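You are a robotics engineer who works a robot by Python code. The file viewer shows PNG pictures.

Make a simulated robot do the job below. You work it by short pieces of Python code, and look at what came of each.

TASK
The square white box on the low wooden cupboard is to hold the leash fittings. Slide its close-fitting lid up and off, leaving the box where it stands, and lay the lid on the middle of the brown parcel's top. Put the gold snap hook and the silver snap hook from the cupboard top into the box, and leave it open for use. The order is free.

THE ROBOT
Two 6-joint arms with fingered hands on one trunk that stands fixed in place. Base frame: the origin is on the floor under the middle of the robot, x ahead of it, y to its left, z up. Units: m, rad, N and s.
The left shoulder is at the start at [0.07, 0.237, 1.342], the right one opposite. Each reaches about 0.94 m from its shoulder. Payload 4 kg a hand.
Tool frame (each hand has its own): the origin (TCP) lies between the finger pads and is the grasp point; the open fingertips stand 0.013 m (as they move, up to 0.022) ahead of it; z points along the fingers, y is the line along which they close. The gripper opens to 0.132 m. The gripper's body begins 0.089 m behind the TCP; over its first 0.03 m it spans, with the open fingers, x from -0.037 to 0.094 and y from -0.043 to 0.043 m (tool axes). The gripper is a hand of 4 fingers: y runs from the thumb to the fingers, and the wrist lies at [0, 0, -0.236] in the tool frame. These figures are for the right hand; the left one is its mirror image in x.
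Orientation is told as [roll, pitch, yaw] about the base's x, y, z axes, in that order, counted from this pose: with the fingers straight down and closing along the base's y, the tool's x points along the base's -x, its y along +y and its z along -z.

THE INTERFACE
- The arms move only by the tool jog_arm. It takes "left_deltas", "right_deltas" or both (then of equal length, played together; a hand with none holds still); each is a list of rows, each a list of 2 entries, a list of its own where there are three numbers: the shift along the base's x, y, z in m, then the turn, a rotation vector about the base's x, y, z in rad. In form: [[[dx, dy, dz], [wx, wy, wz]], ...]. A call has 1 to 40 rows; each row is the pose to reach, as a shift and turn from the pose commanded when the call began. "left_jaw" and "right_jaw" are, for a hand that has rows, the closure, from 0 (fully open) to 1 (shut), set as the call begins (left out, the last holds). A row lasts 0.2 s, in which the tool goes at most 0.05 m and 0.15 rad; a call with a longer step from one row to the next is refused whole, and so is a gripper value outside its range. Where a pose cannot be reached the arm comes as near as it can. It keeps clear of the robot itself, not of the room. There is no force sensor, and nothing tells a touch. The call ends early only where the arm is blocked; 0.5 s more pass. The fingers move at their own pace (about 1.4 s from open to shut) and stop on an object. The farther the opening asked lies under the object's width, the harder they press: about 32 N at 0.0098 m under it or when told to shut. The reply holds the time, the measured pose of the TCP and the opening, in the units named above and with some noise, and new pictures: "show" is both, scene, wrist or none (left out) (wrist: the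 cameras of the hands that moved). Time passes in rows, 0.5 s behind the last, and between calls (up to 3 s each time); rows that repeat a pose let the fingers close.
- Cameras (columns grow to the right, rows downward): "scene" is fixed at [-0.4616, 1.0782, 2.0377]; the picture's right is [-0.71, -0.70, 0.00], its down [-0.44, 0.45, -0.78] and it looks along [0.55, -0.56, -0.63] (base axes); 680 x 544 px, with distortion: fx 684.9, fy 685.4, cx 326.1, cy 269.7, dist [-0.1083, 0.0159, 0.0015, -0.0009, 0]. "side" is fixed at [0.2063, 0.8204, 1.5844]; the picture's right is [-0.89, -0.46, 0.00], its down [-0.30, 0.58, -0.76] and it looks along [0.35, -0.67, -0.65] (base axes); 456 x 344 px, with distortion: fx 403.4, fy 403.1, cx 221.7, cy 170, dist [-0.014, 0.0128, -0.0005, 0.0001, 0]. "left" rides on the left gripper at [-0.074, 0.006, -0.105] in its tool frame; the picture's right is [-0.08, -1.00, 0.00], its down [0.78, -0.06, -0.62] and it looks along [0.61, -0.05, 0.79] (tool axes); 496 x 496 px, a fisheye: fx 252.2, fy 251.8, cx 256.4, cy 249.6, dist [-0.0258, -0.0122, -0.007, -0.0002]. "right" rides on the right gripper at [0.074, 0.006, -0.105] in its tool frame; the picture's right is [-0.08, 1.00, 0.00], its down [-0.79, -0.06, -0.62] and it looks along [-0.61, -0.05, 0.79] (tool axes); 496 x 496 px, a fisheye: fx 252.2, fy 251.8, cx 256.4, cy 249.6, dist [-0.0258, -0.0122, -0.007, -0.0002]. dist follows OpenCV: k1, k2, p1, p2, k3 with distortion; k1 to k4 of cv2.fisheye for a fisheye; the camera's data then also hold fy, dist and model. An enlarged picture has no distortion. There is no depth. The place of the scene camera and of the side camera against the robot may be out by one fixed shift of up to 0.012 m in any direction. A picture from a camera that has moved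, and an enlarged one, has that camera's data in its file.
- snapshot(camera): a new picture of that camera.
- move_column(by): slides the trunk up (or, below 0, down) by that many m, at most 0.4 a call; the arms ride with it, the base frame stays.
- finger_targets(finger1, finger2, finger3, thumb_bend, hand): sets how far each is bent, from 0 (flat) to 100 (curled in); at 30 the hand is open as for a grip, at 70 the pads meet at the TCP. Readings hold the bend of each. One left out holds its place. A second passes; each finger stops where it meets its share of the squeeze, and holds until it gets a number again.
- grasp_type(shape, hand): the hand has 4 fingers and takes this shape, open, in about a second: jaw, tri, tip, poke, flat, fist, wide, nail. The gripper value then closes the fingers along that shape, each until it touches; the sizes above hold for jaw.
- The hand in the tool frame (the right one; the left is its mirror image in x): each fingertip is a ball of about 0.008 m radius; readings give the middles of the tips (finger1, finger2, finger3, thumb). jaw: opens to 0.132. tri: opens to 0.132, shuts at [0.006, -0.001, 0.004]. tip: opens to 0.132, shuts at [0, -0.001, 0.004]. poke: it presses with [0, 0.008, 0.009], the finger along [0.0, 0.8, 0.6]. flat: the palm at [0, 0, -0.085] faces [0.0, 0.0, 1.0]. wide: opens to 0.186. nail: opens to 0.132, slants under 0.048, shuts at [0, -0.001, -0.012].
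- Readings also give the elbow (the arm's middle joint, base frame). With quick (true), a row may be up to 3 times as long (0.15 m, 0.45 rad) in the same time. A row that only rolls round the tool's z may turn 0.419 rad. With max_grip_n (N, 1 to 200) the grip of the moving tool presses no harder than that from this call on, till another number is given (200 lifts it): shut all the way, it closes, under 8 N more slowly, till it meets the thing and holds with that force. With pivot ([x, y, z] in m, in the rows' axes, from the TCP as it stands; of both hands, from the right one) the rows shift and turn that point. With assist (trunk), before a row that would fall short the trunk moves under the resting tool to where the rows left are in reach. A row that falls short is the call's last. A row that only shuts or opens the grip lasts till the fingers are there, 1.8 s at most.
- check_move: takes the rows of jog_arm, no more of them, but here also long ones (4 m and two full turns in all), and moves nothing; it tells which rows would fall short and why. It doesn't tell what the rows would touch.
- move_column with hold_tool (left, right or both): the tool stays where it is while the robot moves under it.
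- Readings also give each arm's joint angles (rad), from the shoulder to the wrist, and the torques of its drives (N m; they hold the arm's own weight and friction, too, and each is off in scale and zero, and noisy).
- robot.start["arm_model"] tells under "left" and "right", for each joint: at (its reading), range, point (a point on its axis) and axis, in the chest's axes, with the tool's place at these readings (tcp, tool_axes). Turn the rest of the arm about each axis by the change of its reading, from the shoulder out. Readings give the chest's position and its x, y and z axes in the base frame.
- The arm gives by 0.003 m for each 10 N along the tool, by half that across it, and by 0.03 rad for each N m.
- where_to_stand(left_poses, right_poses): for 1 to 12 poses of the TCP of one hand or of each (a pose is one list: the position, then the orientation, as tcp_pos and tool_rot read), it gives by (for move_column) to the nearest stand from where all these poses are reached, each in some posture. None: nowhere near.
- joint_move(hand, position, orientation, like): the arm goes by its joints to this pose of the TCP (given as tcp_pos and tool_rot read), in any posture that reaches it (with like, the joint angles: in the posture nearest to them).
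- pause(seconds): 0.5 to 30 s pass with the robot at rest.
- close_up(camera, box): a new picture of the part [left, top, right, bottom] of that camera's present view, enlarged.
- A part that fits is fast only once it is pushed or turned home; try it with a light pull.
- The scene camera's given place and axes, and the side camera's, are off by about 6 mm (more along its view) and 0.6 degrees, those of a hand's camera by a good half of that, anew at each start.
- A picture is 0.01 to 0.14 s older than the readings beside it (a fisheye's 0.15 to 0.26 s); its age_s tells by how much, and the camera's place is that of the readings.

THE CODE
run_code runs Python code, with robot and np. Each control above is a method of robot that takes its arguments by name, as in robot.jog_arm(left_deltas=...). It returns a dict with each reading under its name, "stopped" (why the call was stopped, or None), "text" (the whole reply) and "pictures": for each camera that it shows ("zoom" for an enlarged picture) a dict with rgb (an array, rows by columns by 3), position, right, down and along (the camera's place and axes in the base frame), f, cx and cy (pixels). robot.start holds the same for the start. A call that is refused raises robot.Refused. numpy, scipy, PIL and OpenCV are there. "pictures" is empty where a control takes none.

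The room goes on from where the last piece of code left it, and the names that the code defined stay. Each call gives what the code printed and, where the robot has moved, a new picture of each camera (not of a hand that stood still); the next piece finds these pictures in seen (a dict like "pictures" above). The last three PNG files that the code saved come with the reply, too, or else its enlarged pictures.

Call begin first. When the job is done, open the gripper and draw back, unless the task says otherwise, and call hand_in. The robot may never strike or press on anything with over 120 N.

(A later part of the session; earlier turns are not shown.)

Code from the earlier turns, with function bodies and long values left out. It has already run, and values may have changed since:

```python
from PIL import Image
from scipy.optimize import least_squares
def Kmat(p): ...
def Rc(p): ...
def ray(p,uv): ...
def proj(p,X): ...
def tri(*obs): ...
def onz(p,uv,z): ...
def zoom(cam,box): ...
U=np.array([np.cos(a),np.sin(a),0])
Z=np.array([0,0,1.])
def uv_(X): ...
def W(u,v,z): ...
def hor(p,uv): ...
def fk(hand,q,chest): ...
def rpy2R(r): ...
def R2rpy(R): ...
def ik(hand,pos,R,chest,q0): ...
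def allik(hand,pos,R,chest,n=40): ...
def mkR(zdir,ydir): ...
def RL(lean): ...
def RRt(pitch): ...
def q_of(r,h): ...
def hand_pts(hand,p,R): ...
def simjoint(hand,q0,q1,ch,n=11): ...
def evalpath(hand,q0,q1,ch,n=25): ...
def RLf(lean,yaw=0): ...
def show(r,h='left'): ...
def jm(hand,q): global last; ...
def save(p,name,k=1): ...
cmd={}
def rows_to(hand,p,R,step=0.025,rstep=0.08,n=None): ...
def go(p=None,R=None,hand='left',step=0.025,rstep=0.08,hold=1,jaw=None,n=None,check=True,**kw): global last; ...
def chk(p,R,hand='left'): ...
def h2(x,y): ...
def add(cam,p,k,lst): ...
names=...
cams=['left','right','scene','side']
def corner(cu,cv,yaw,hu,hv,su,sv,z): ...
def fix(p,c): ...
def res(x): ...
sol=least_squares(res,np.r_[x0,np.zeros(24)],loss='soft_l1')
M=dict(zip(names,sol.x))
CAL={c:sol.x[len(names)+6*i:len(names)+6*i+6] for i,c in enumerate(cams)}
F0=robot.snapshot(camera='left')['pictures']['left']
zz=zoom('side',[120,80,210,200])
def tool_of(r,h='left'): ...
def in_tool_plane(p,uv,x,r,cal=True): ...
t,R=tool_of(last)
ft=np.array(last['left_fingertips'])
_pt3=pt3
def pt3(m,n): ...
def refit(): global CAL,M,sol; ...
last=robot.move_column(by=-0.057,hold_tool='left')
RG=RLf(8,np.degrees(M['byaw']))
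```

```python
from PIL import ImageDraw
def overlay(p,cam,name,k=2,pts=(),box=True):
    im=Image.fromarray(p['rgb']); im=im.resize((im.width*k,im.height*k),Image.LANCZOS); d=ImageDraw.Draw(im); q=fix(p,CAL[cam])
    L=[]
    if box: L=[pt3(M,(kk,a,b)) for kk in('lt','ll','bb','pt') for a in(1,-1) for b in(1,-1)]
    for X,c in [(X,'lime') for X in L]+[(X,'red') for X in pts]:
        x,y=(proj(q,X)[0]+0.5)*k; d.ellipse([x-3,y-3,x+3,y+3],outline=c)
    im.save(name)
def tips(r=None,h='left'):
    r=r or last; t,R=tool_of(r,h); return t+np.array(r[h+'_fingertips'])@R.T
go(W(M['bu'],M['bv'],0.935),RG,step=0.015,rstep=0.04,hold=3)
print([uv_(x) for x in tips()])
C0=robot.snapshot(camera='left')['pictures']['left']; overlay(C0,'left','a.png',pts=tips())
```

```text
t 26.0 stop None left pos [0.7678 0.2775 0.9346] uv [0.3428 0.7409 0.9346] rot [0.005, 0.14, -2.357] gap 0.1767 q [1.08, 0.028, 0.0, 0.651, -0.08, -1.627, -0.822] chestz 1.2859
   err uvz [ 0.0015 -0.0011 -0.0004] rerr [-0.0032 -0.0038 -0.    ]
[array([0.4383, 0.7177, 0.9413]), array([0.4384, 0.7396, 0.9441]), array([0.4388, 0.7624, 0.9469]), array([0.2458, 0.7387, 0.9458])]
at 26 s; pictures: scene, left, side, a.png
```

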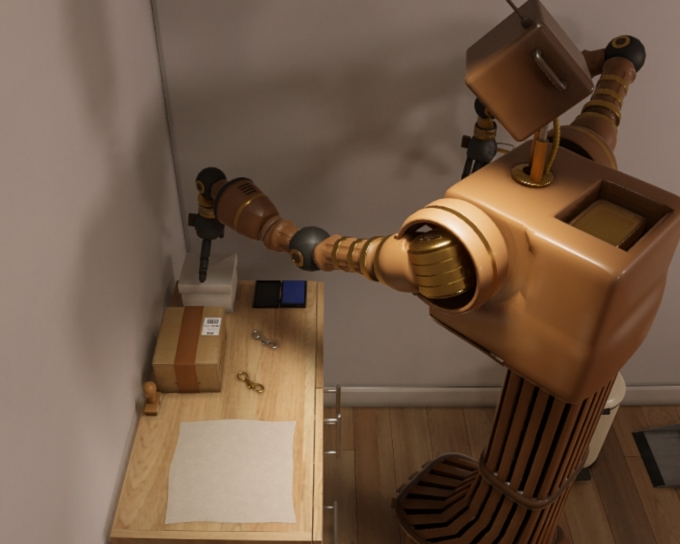

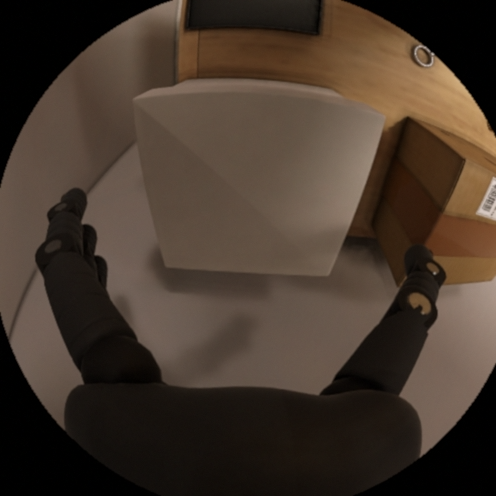

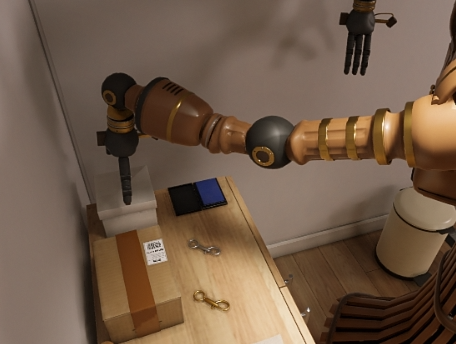

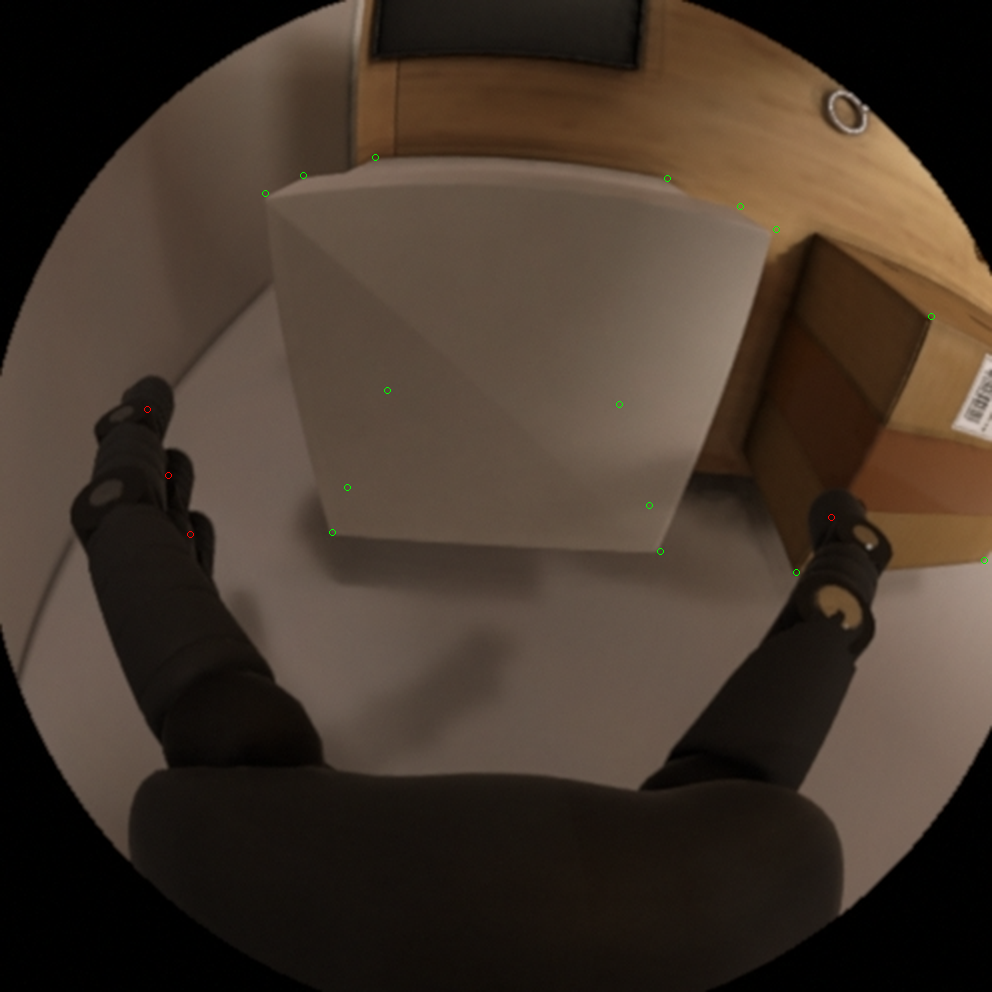

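```python
add('left',C0,2,[(('lt',1,-1),(267,199)),(('lt',-1,-1),(771,233)),(('lt',-1,1),(659,552)),(('lt',1,1),(334,535)),(('sr',),(847,111))])
refit()
PG=W(M['bu']-0.0005,M['bv']+0.001,M['ltz']-0.009)
go(PG,RG,step=0.008,jaw=0.13,hold=3)
print([uv_(x) for x in tips()])
G_s=zoom('scene',[160,225,260,325]); G_d=zoom('side',[80,150,180,250])
overlay(G_s,'scene','a.png',pts=tips()); overlay(G_d,'side','b.png',pts=tips())
```

```text
{'bu': 0.3413, 'bv': 0.7425, 'byaw': 0.0057, 'lhu': 0.069, 'lhv': 0.069, 'ltz': 0.9014, 'llz': 0.8741, 'bh': 0.0646, 'tz': 0.8016, 'pu': 0.0918, 'pv': 0.7516, 'pyaw': 0.0415, 'phu': 0.0981, 'phv': 0.0743, 'ptz': 0.8973, 'gu': 0.0467, 'gv': 0.6275, 'gz': 0.8033, 'su': 0.1917, 'sv': 0.6053, 'sz': 0.8042}
[ 0.0032  0.0023 -0.0015  0.0011 -0.0017  0.0027] rms mm 0.5670287578626307
t 27.8 stop None left pos [0.7676 0.2802 0.8927] uv [0.3408 0.7427 0.8927] rot [0.005, 0.14, -2.357] gap 0.163 q [1.084, 0.03, 0.0, 0.522, -0.079, -1.501, -0.813] chestz 1.2859
   err uvz [ 0.     -0.0008  0.0003] rerr [-0.0032 -0.0038 -0.    ]
[array([0.43  , 0.7196, 0.894 ]), array([0.4303, 0.7425, 0.8971]), array([0.4293, 0.7649, 0.9004]), array([0.2497, 0.7413, 0.8981])]
at 28 s; pictures: scene, left, side, a.png, b.png
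```

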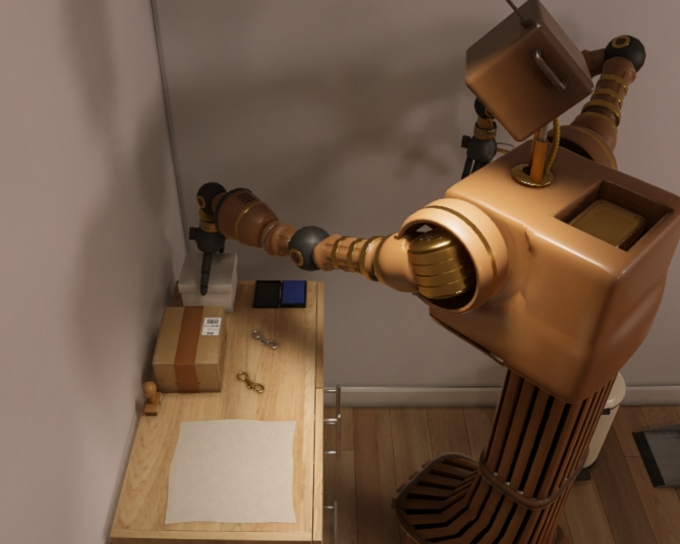

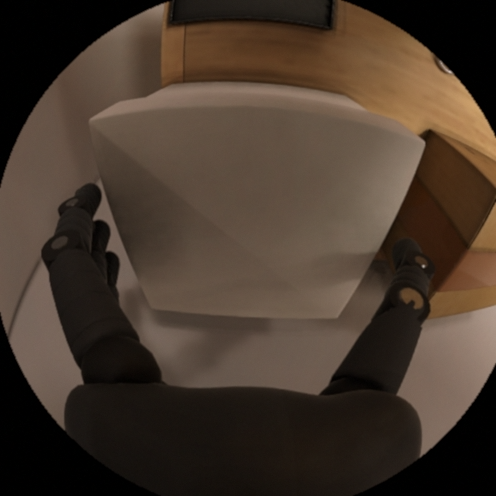

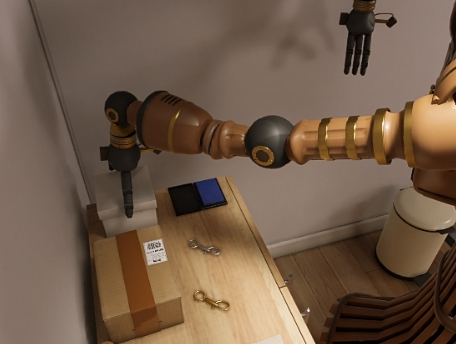

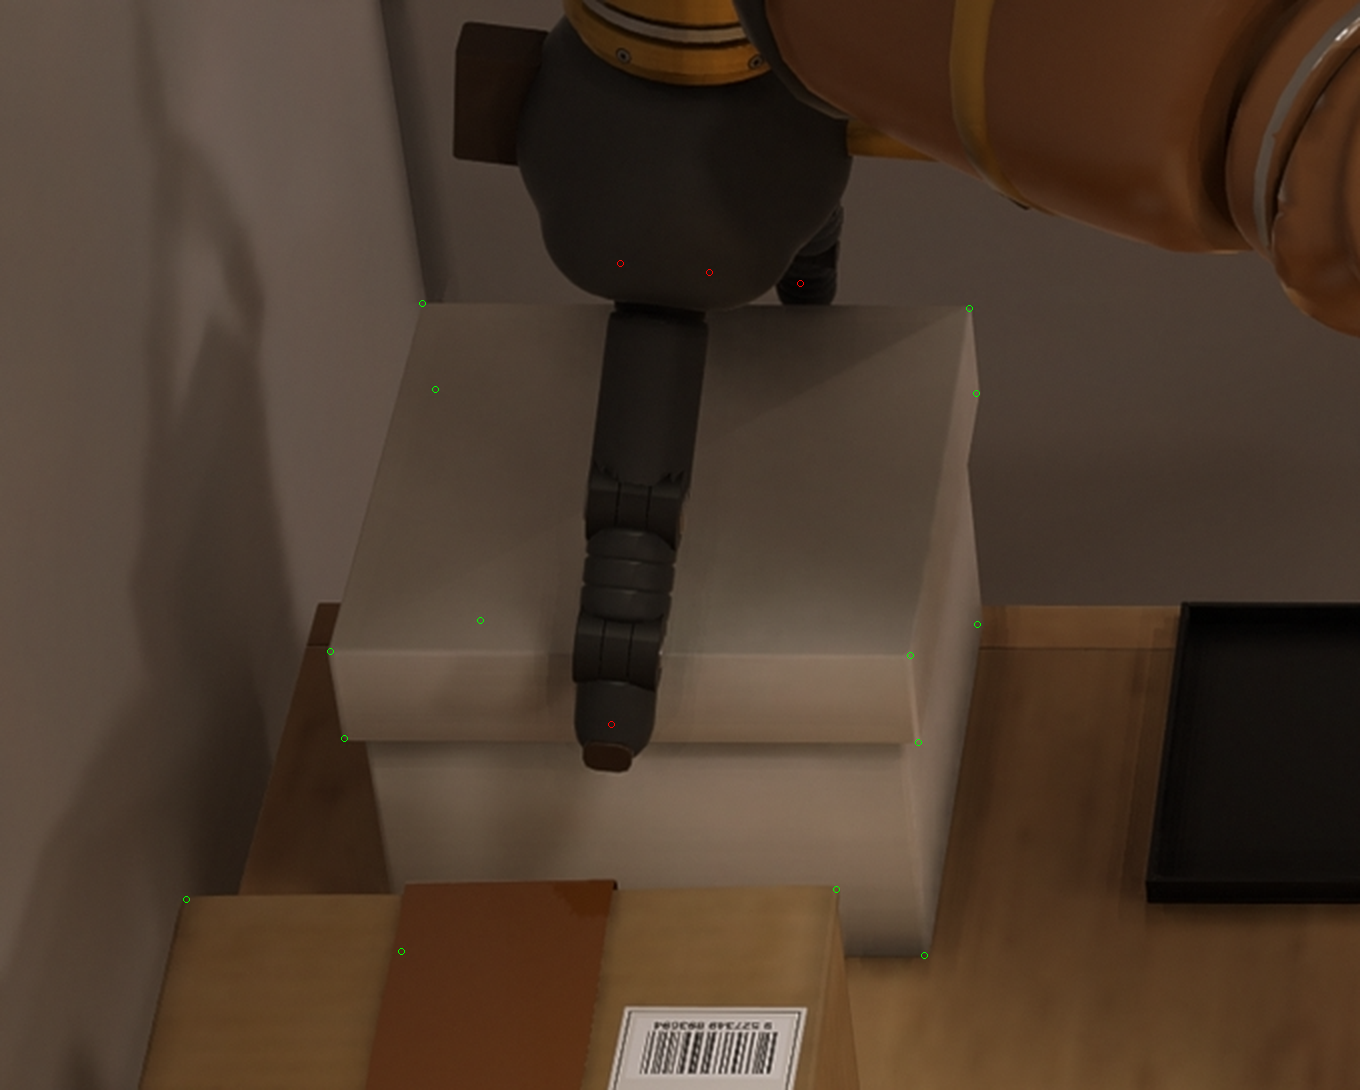

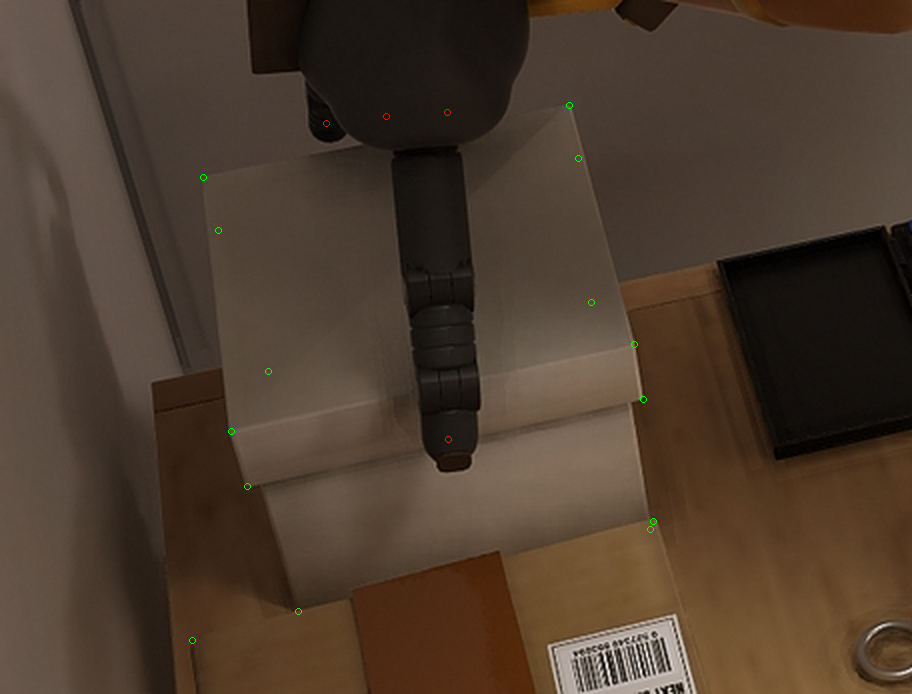

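```python
PG=PG+Z*0.0015+U*0.0005
go(PG,RG,hold=0)
go(jaw=1,hold=10,max_grip_n=7)
print(last['left_bend'],[uv_(x) for x in tips()]); tq0=np.array(last['left_joint torques']); print(tq0)
G_s=zoom('scene',[160,225,260,325]); G_d=zoom('side',[80,150,180,250])
overlay(G_s,'scene','a.png',pts=tips()); overlay(G_d,'side','b.png',pts=tips())
```

```text
t 28.4 stop None left pos [0.7689 0.2789 0.8936] uv [0.3426 0.7427 0.8936] rot [0.005, 0.14, -2.357] gap 0.163 q [1.091, 0.03, 0.0, 0.513, -0.08, -1.501, -0.813] chestz 1.2859
   err uvz [ 0.0013 -0.0008 -0.0003] rerr [-0.0032 -0.0038 -0.    ]
t 31.8 stop None left pos [0.7692 0.2782 0.8953] uv [0.3433 0.7424 0.8953] rot [0.003, 0.14, -2.357] gap 0.1384 q [1.093, 0.03, 0.0, 0.511, -0.082, -1.503, -0.812] chestz 1.2859
   err uvz [ 0.002  -0.001   0.0014] rerr [-0.0018 -0.0024  0.0003]
[27.0, 28.0, 27.0, 26.0] [array([0.4206, 0.7201, 0.8895]), array([0.4199, 0.7431, 0.8921]), array([0.4206, 0.7661, 0.8945]), array([0.2646, 0.7422, 0.8947])]
[27.33  0.42 -0.03  7.58  0.01  0.19  0.1 ]
at 32 s; pictures: scene, left, side, a.png, b.png
```

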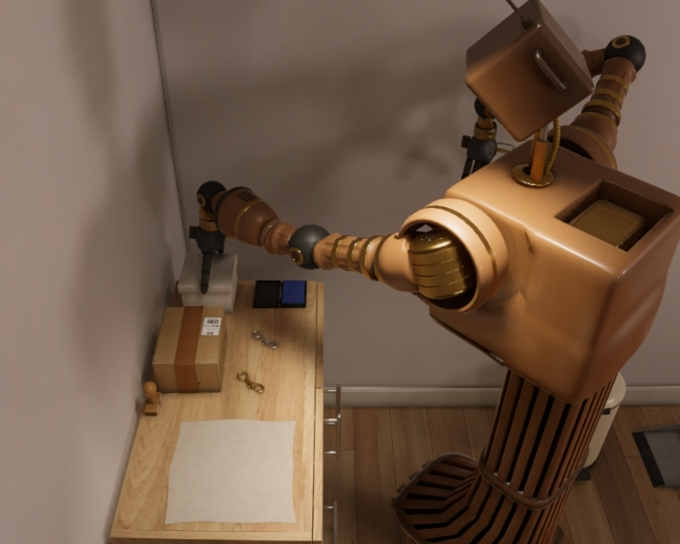

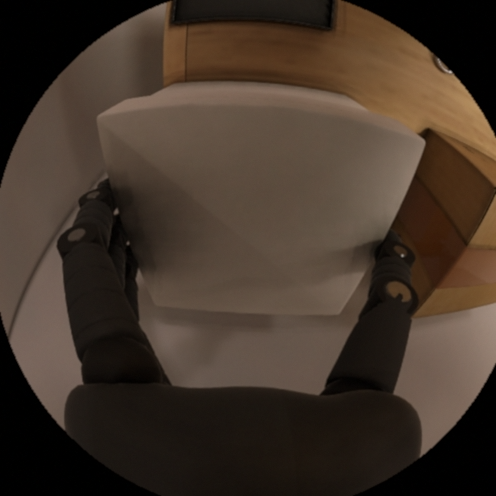

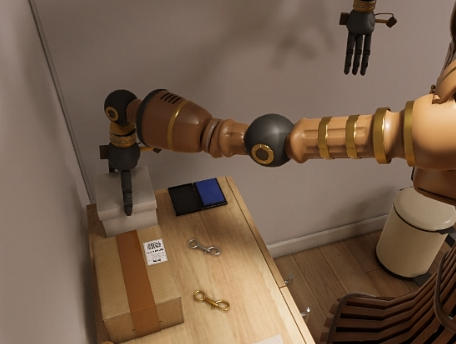

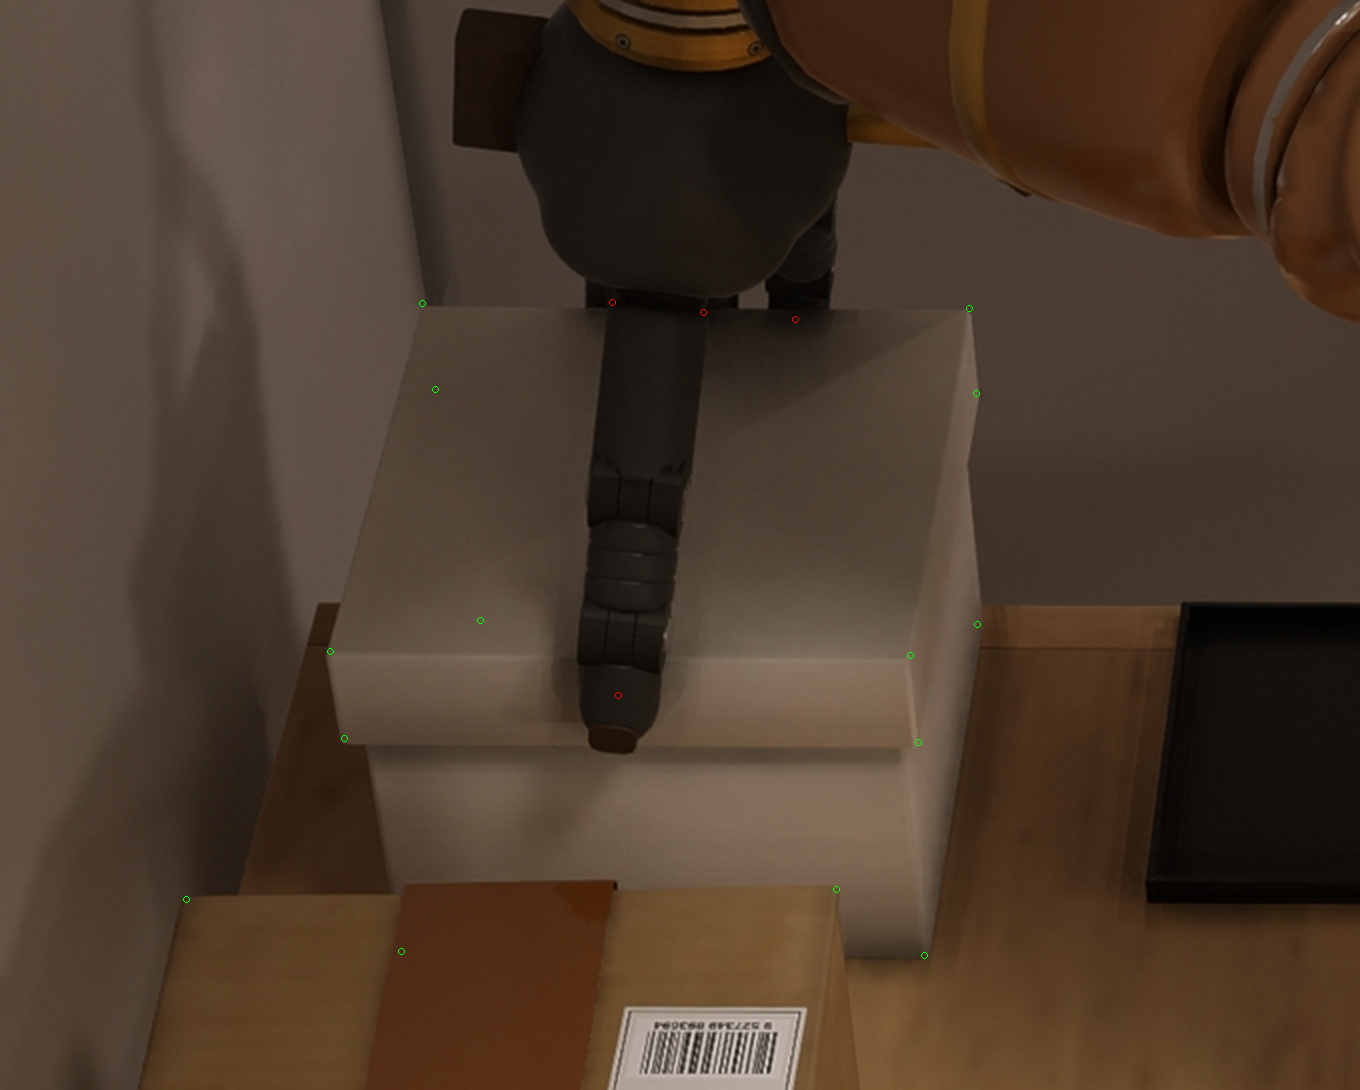

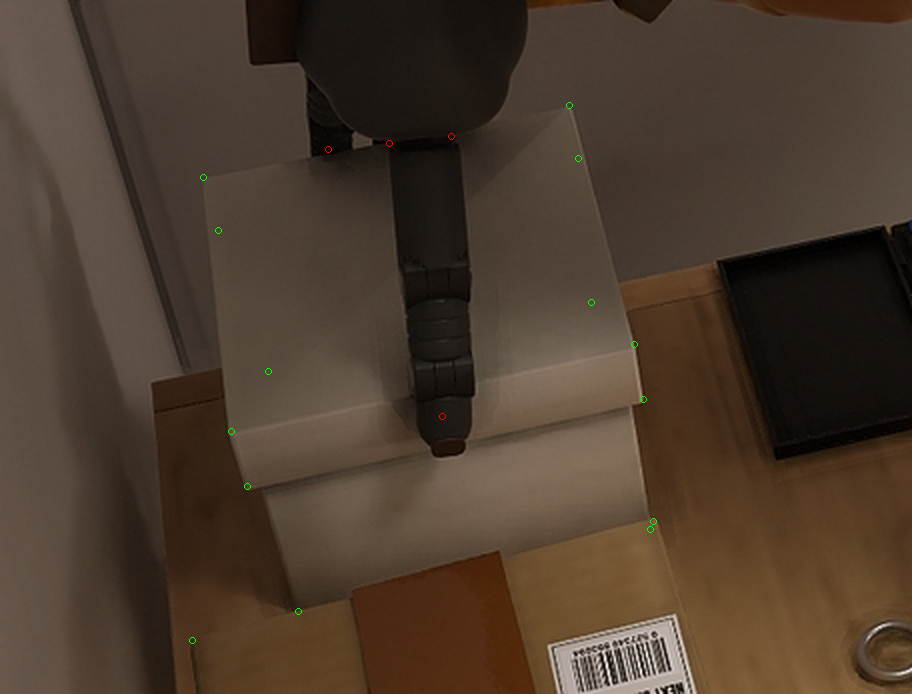

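```python
def look():
    s=zoom('scene',[160,225,260,325]); d=zoom('side',[80,150,180,250])
    overlay(s,'scene','a.png',pts=tips()); overlay(d,'side','b.png',pts=tips()); return s,d
GL0=robot.snapshot(camera='left')['pictures']['left']; T0=tool_of(last)
go(PG+Z*0.007,RG,step=0.0007,hold=3)
print(last['left_bend'],last['left_joint torques'])
s1,d1=look()
```

```text
t 34.7 stop None left pos [0.7676 0.2798 0.9006] uv [0.341  0.7424 0.9006] rot [0.005, 0.14, -2.357] gap 0.1383 q [1.08, 0.03, 0.0, 0.555, -0.079, -1.531, -0.815] chestz 1.2859
   err uvz [-0.0002 -0.0011 -0.0003] rerr [-0.0032 -0.0038 -0.    ]
[27.0, 28.0, 28.0, 26.0] [28.86, 0.45, 0.01, 8.08, -0.2, 0.13, 0.08]
at 35 s; pictures: scene, left, side, a.png, b.png
```

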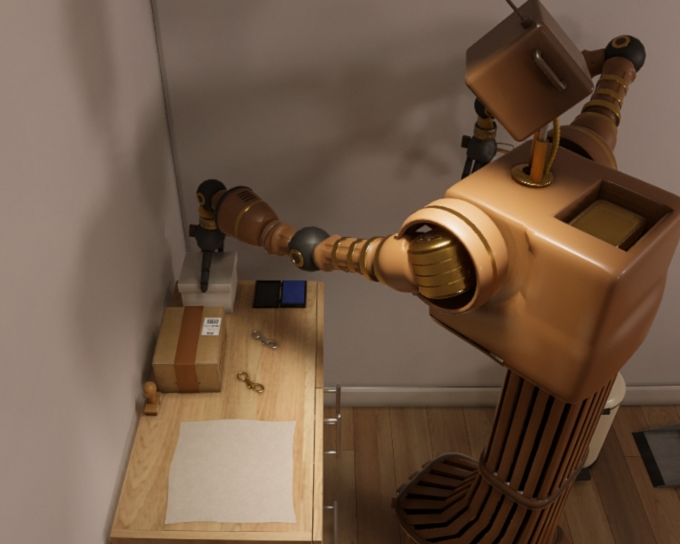

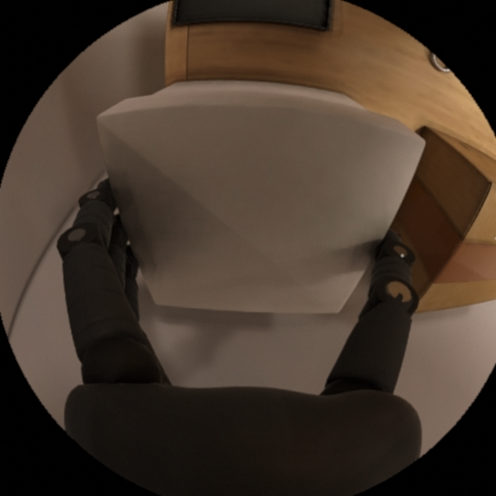

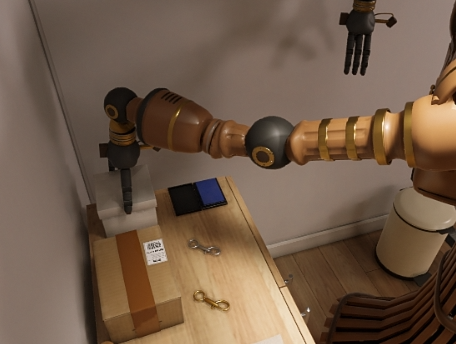

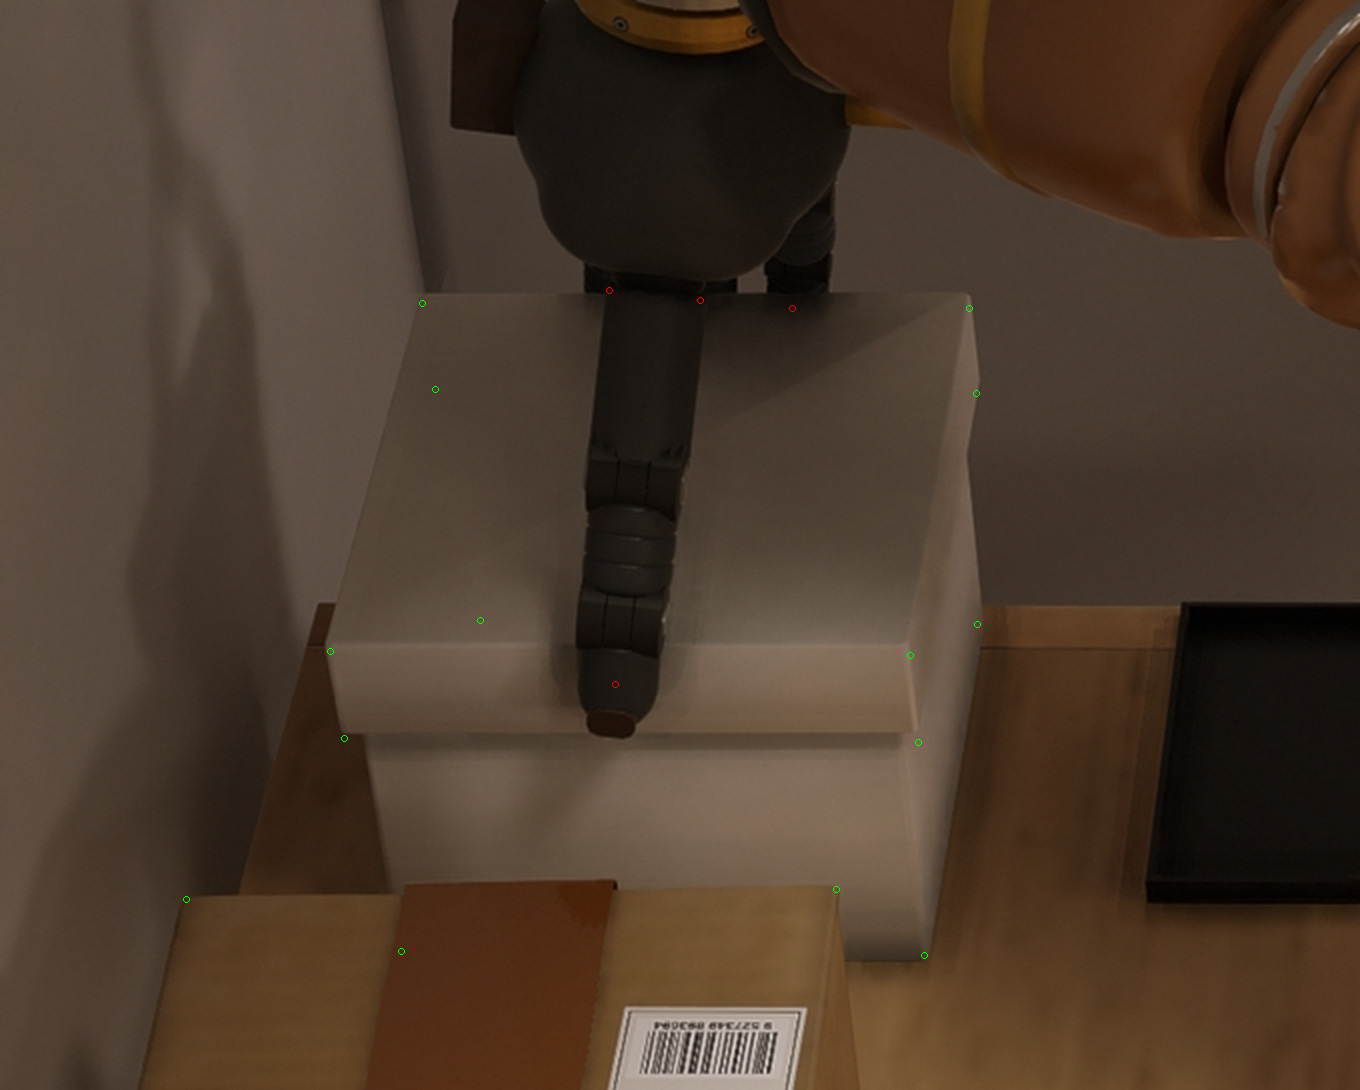

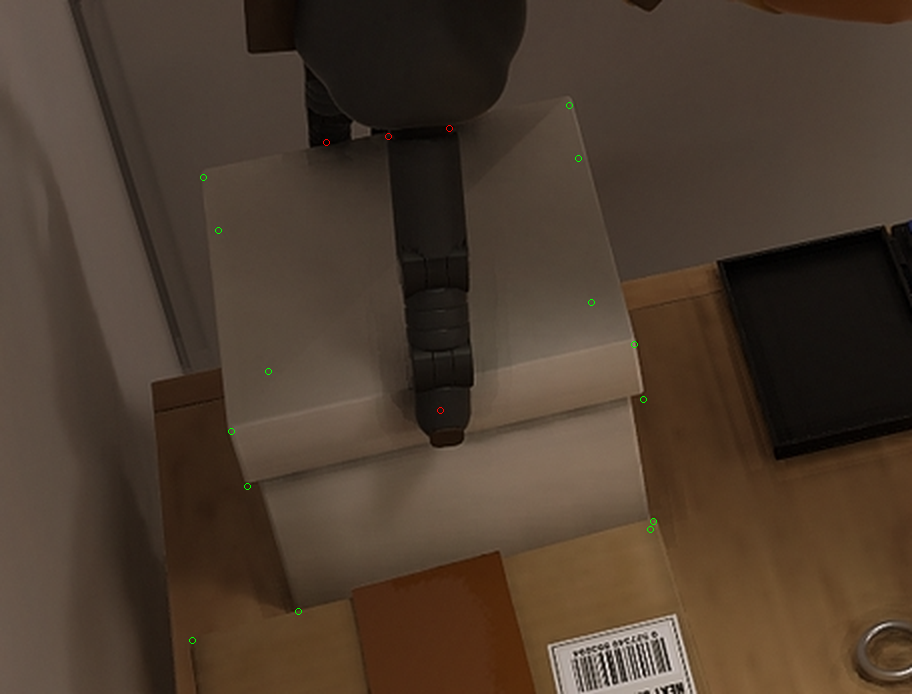

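```python
go(PG+Z*0.018,RG,step=0.0008,hold=3)
print(last['left_bend'],last['left_joint torques'])
s1,d1=look()
```

```text
t 38.2 stop None left pos [0.7676 0.2791 0.9132] uv [0.3415 0.7419 0.9132] rot [0.005, 0.14, -2.357] gap 0.138 q [1.086, 0.03, 0.0, 0.578, -0.08, -1.559, -0.819] chestz 1.2859
   err uvz [ 0.0003 -0.0015  0.0013] rerr [-0.0032 -0.0038 -0.    ]
[27.0, 28.0, 28.0, 26.0] [29.16, 1.12, -0.1, 8.1, -0.22, 0.14, 0.06]
at 38 s; pictures: scene, left, side, a.png, b.png
```

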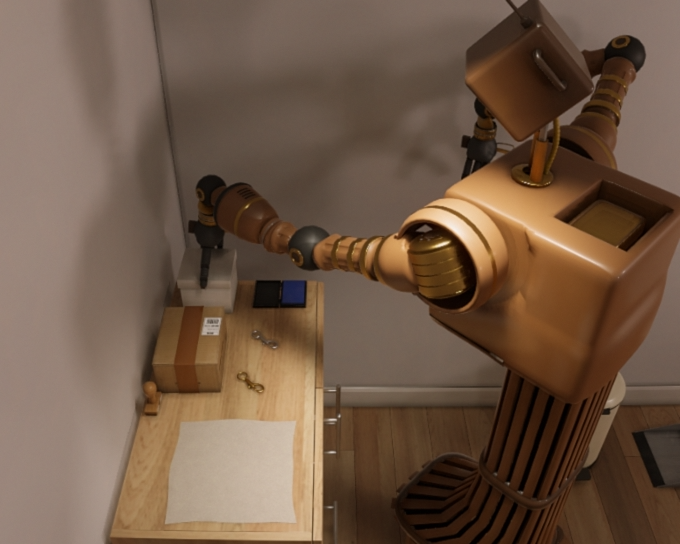

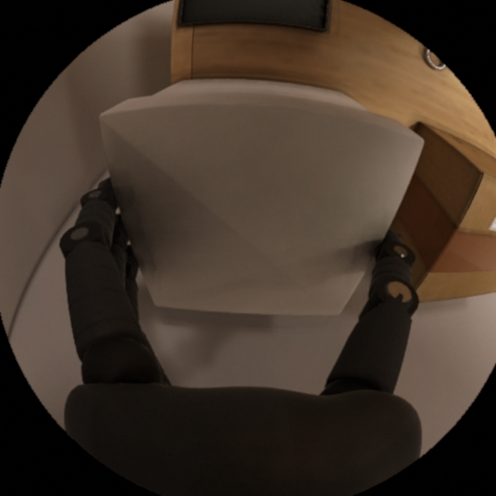

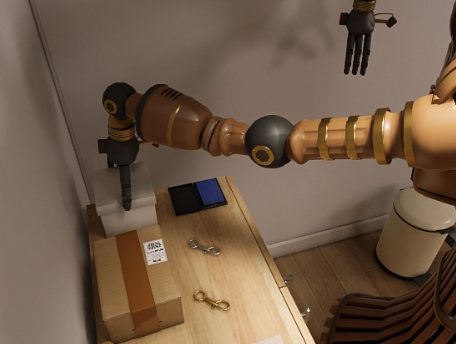

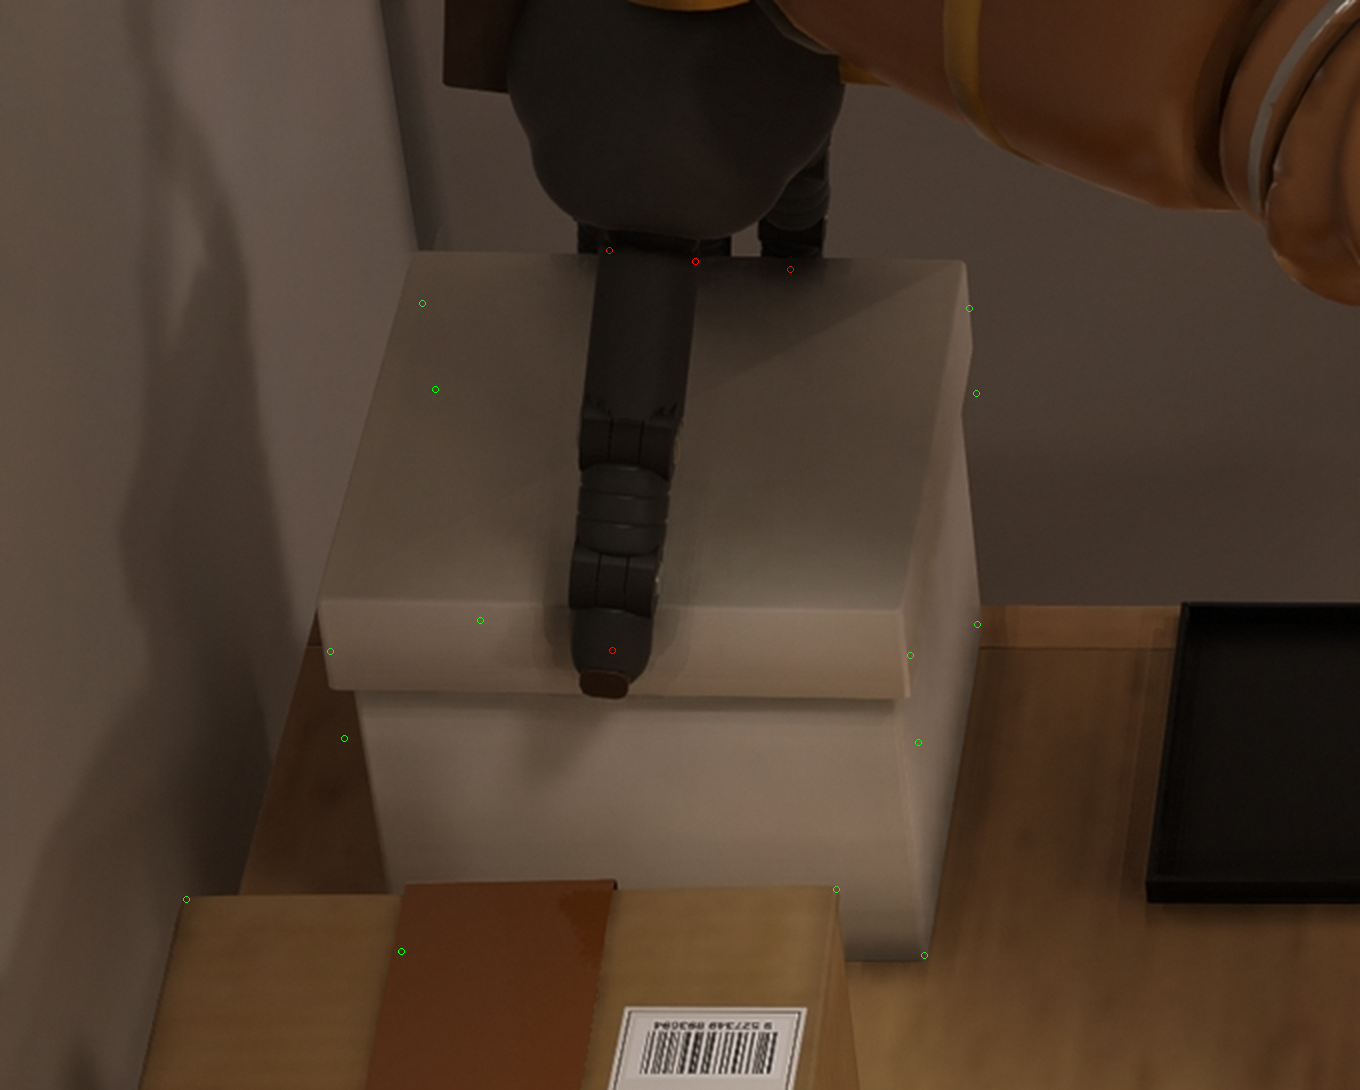

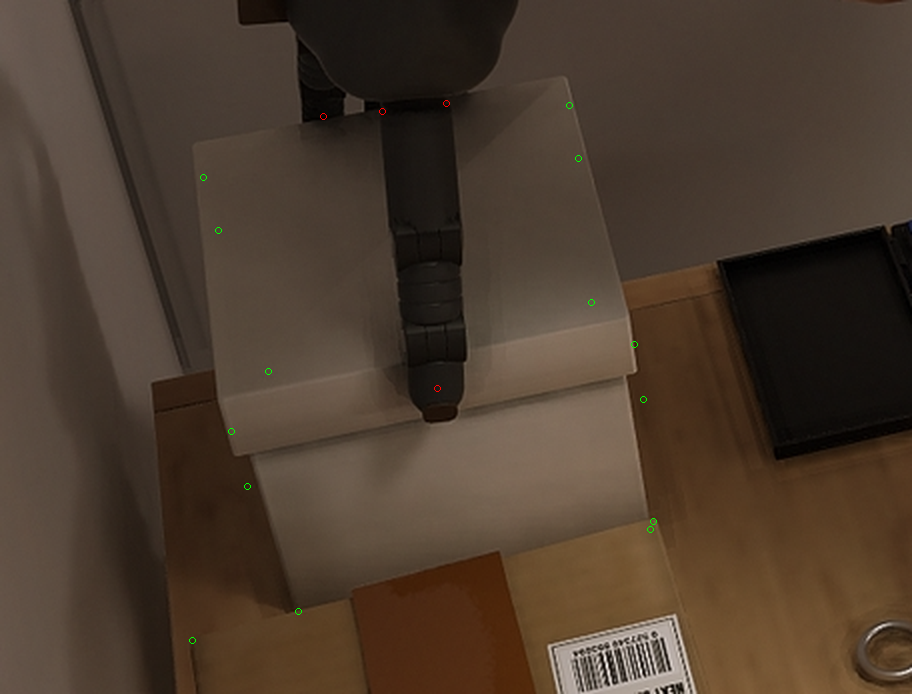

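```python
go(PG+Z*0.032,RG,step=0.0008,hold=0)
go(PG+Z*0.048,RG,step=0.003,hold=3)
print(last['left_bend'],last['left_joint torques'])
s1,d1=look()
```

```text
t 42.0 stop None left pos [0.7692 0.2799 0.9263] uv [0.3421 0.7436 0.9263] rot [0.005, 0.14, -2.357] gap 0.1386 q [1.089, 0.031, 0.0, 0.607, -0.079, -1.593, -0.822] chestz 1.286
   err uvz [0.0008 0.0002 0.0004] rerr [-0.0032 -0.0038 -0.    ]
t 43.9 stop None left pos [0.7696 0.2781 0.9419] uv [0.3437 0.7426 0.9419] rot [0.005, 0.14, -2.357] gap 0.1386 q [1.096, 0.031, 0.0, 0.641, -0.079, -1.632, -0.826] chestz 1.2859
   err uvz [ 0.0024 -0.0008  0.    ] rerr [-0.0032 -0.0038 -0.    ]
[28.0, 28.0, 28.0, 26.0] [29.11, 0.47, -0.03, 7.7, -0.24, 0.19, 0.05]
at 44 s; pictures: scene, left, side, a.png, b.png
```

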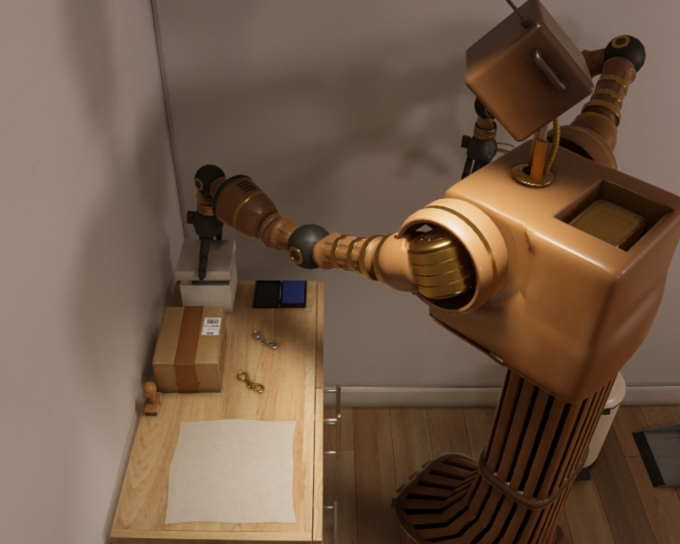

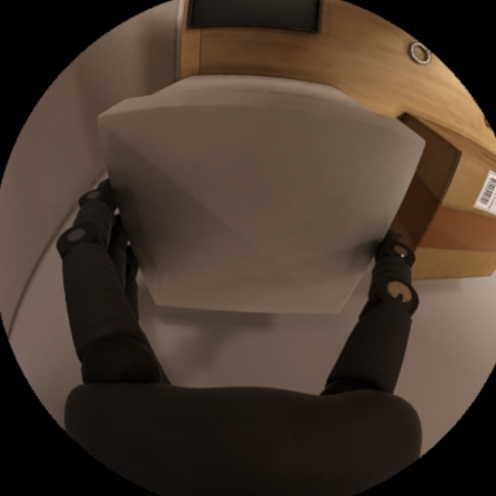

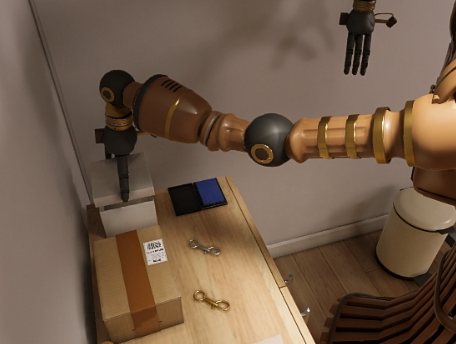

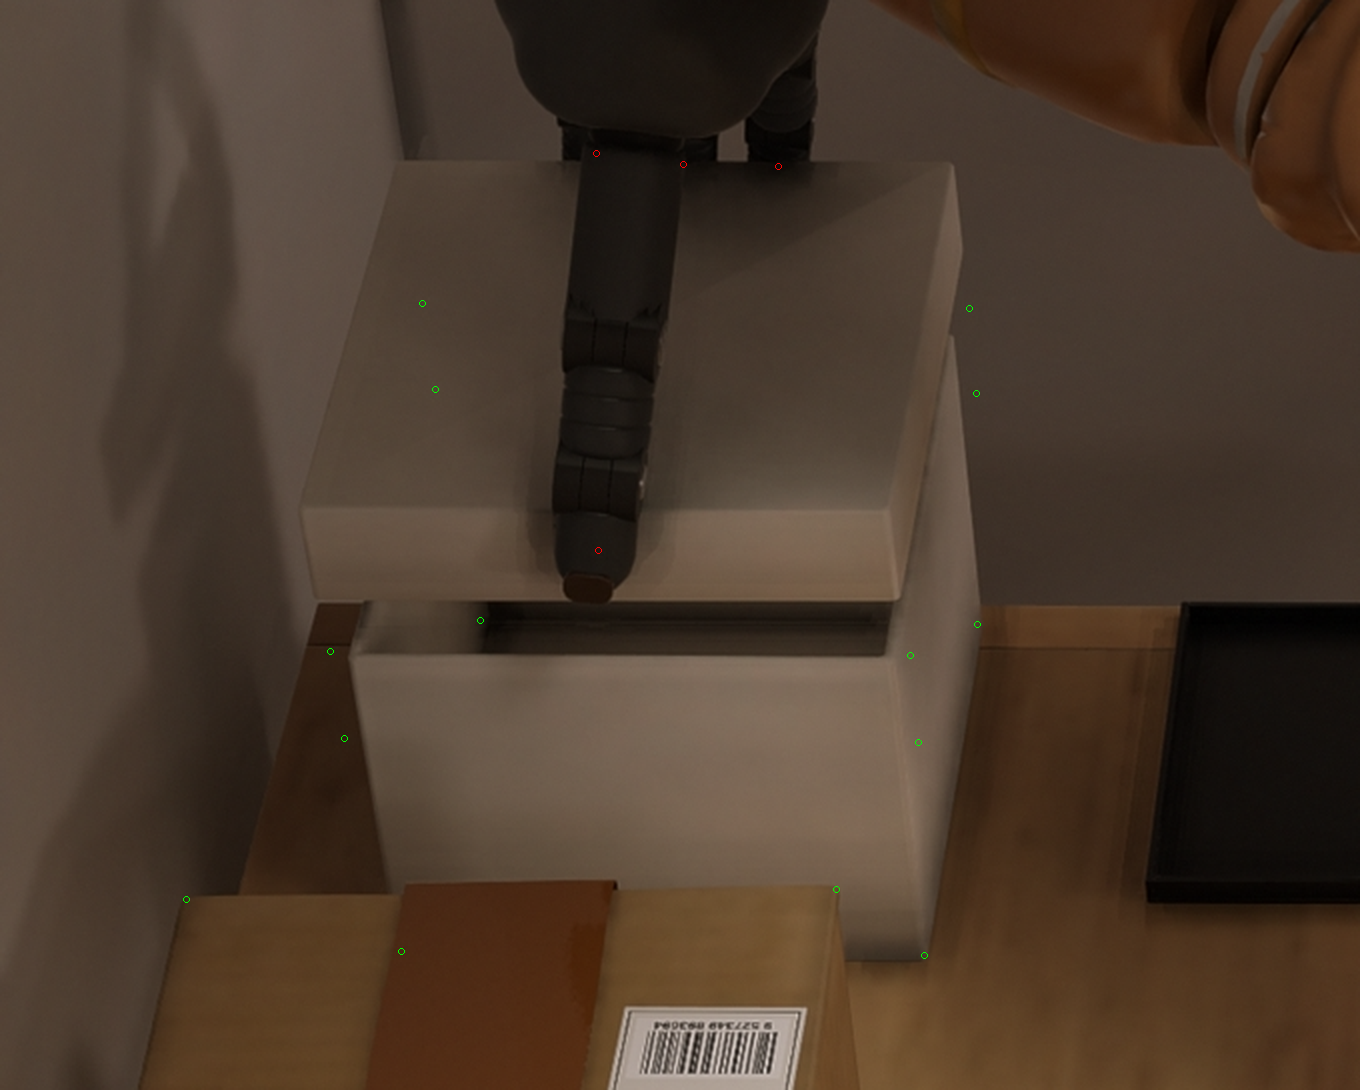

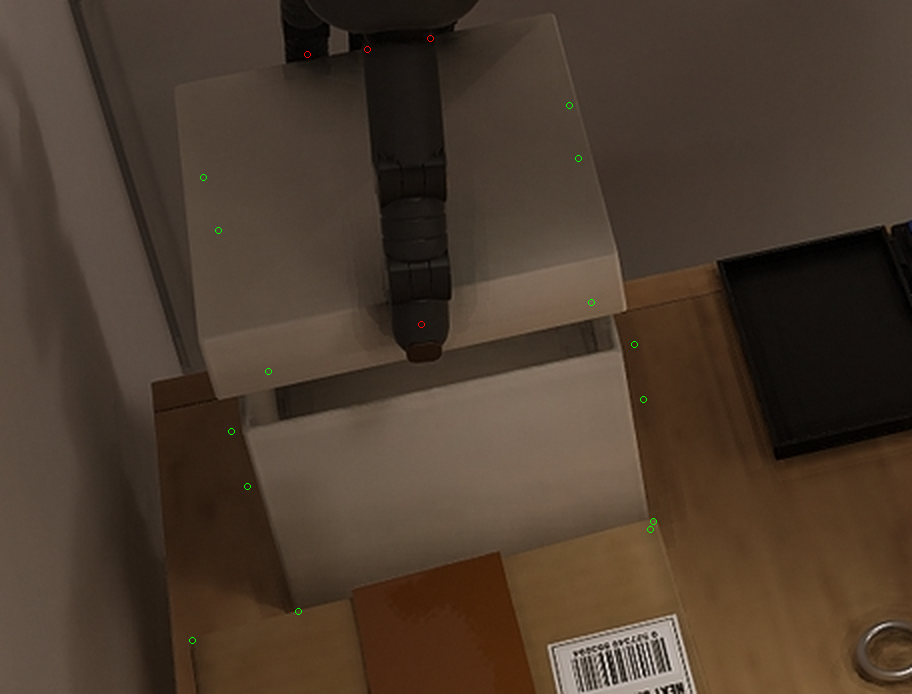

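```python
RP=RLf(8,np.degrees(M['pyaw']))
PP=W(M['pu']+0.0015,M['pv']+0.001,0.942)
t=chk(PP,RP)
if t.startswith('every row'):
    go(PP,RP,step=0.01,hold=3)
    print(last['left_bend'])
    s=zoom('scene',[140,260,260,400]); d=zoom('side',[80,190,210,344])
    overlay(s,'scene','a.png',pts=tips()); overlay(d,'side','b.png',pts=tips())
```

```text
every row is in reach
left fingertips at the last pose, as now bent (base frame): [[0.641, 0.393, 0.936], [0.656, 0.411, 0.938], [0.672, 0.427, 0.941], [0.542, 0.517, 0.941]]
t 49.6 stop None left pos [0.6018 0.4618 0.9421] uv [0.0951 0.7526 0.9421] rot [-0.002, 0.135, -2.319] gap 0.1386 q [0.572, 0.499, 0.0, 1.484, 0.37, -1.969, -0.841] chestz 1.2859
   err uvz [ 0.0017 -0.0001  0.0001] rerr [-0.002   0.0046  0.0012]
[28.0, 28.0, 28.0, 26.0]
at 50 s; pictures: scene, left, side, a.png, b.png
```

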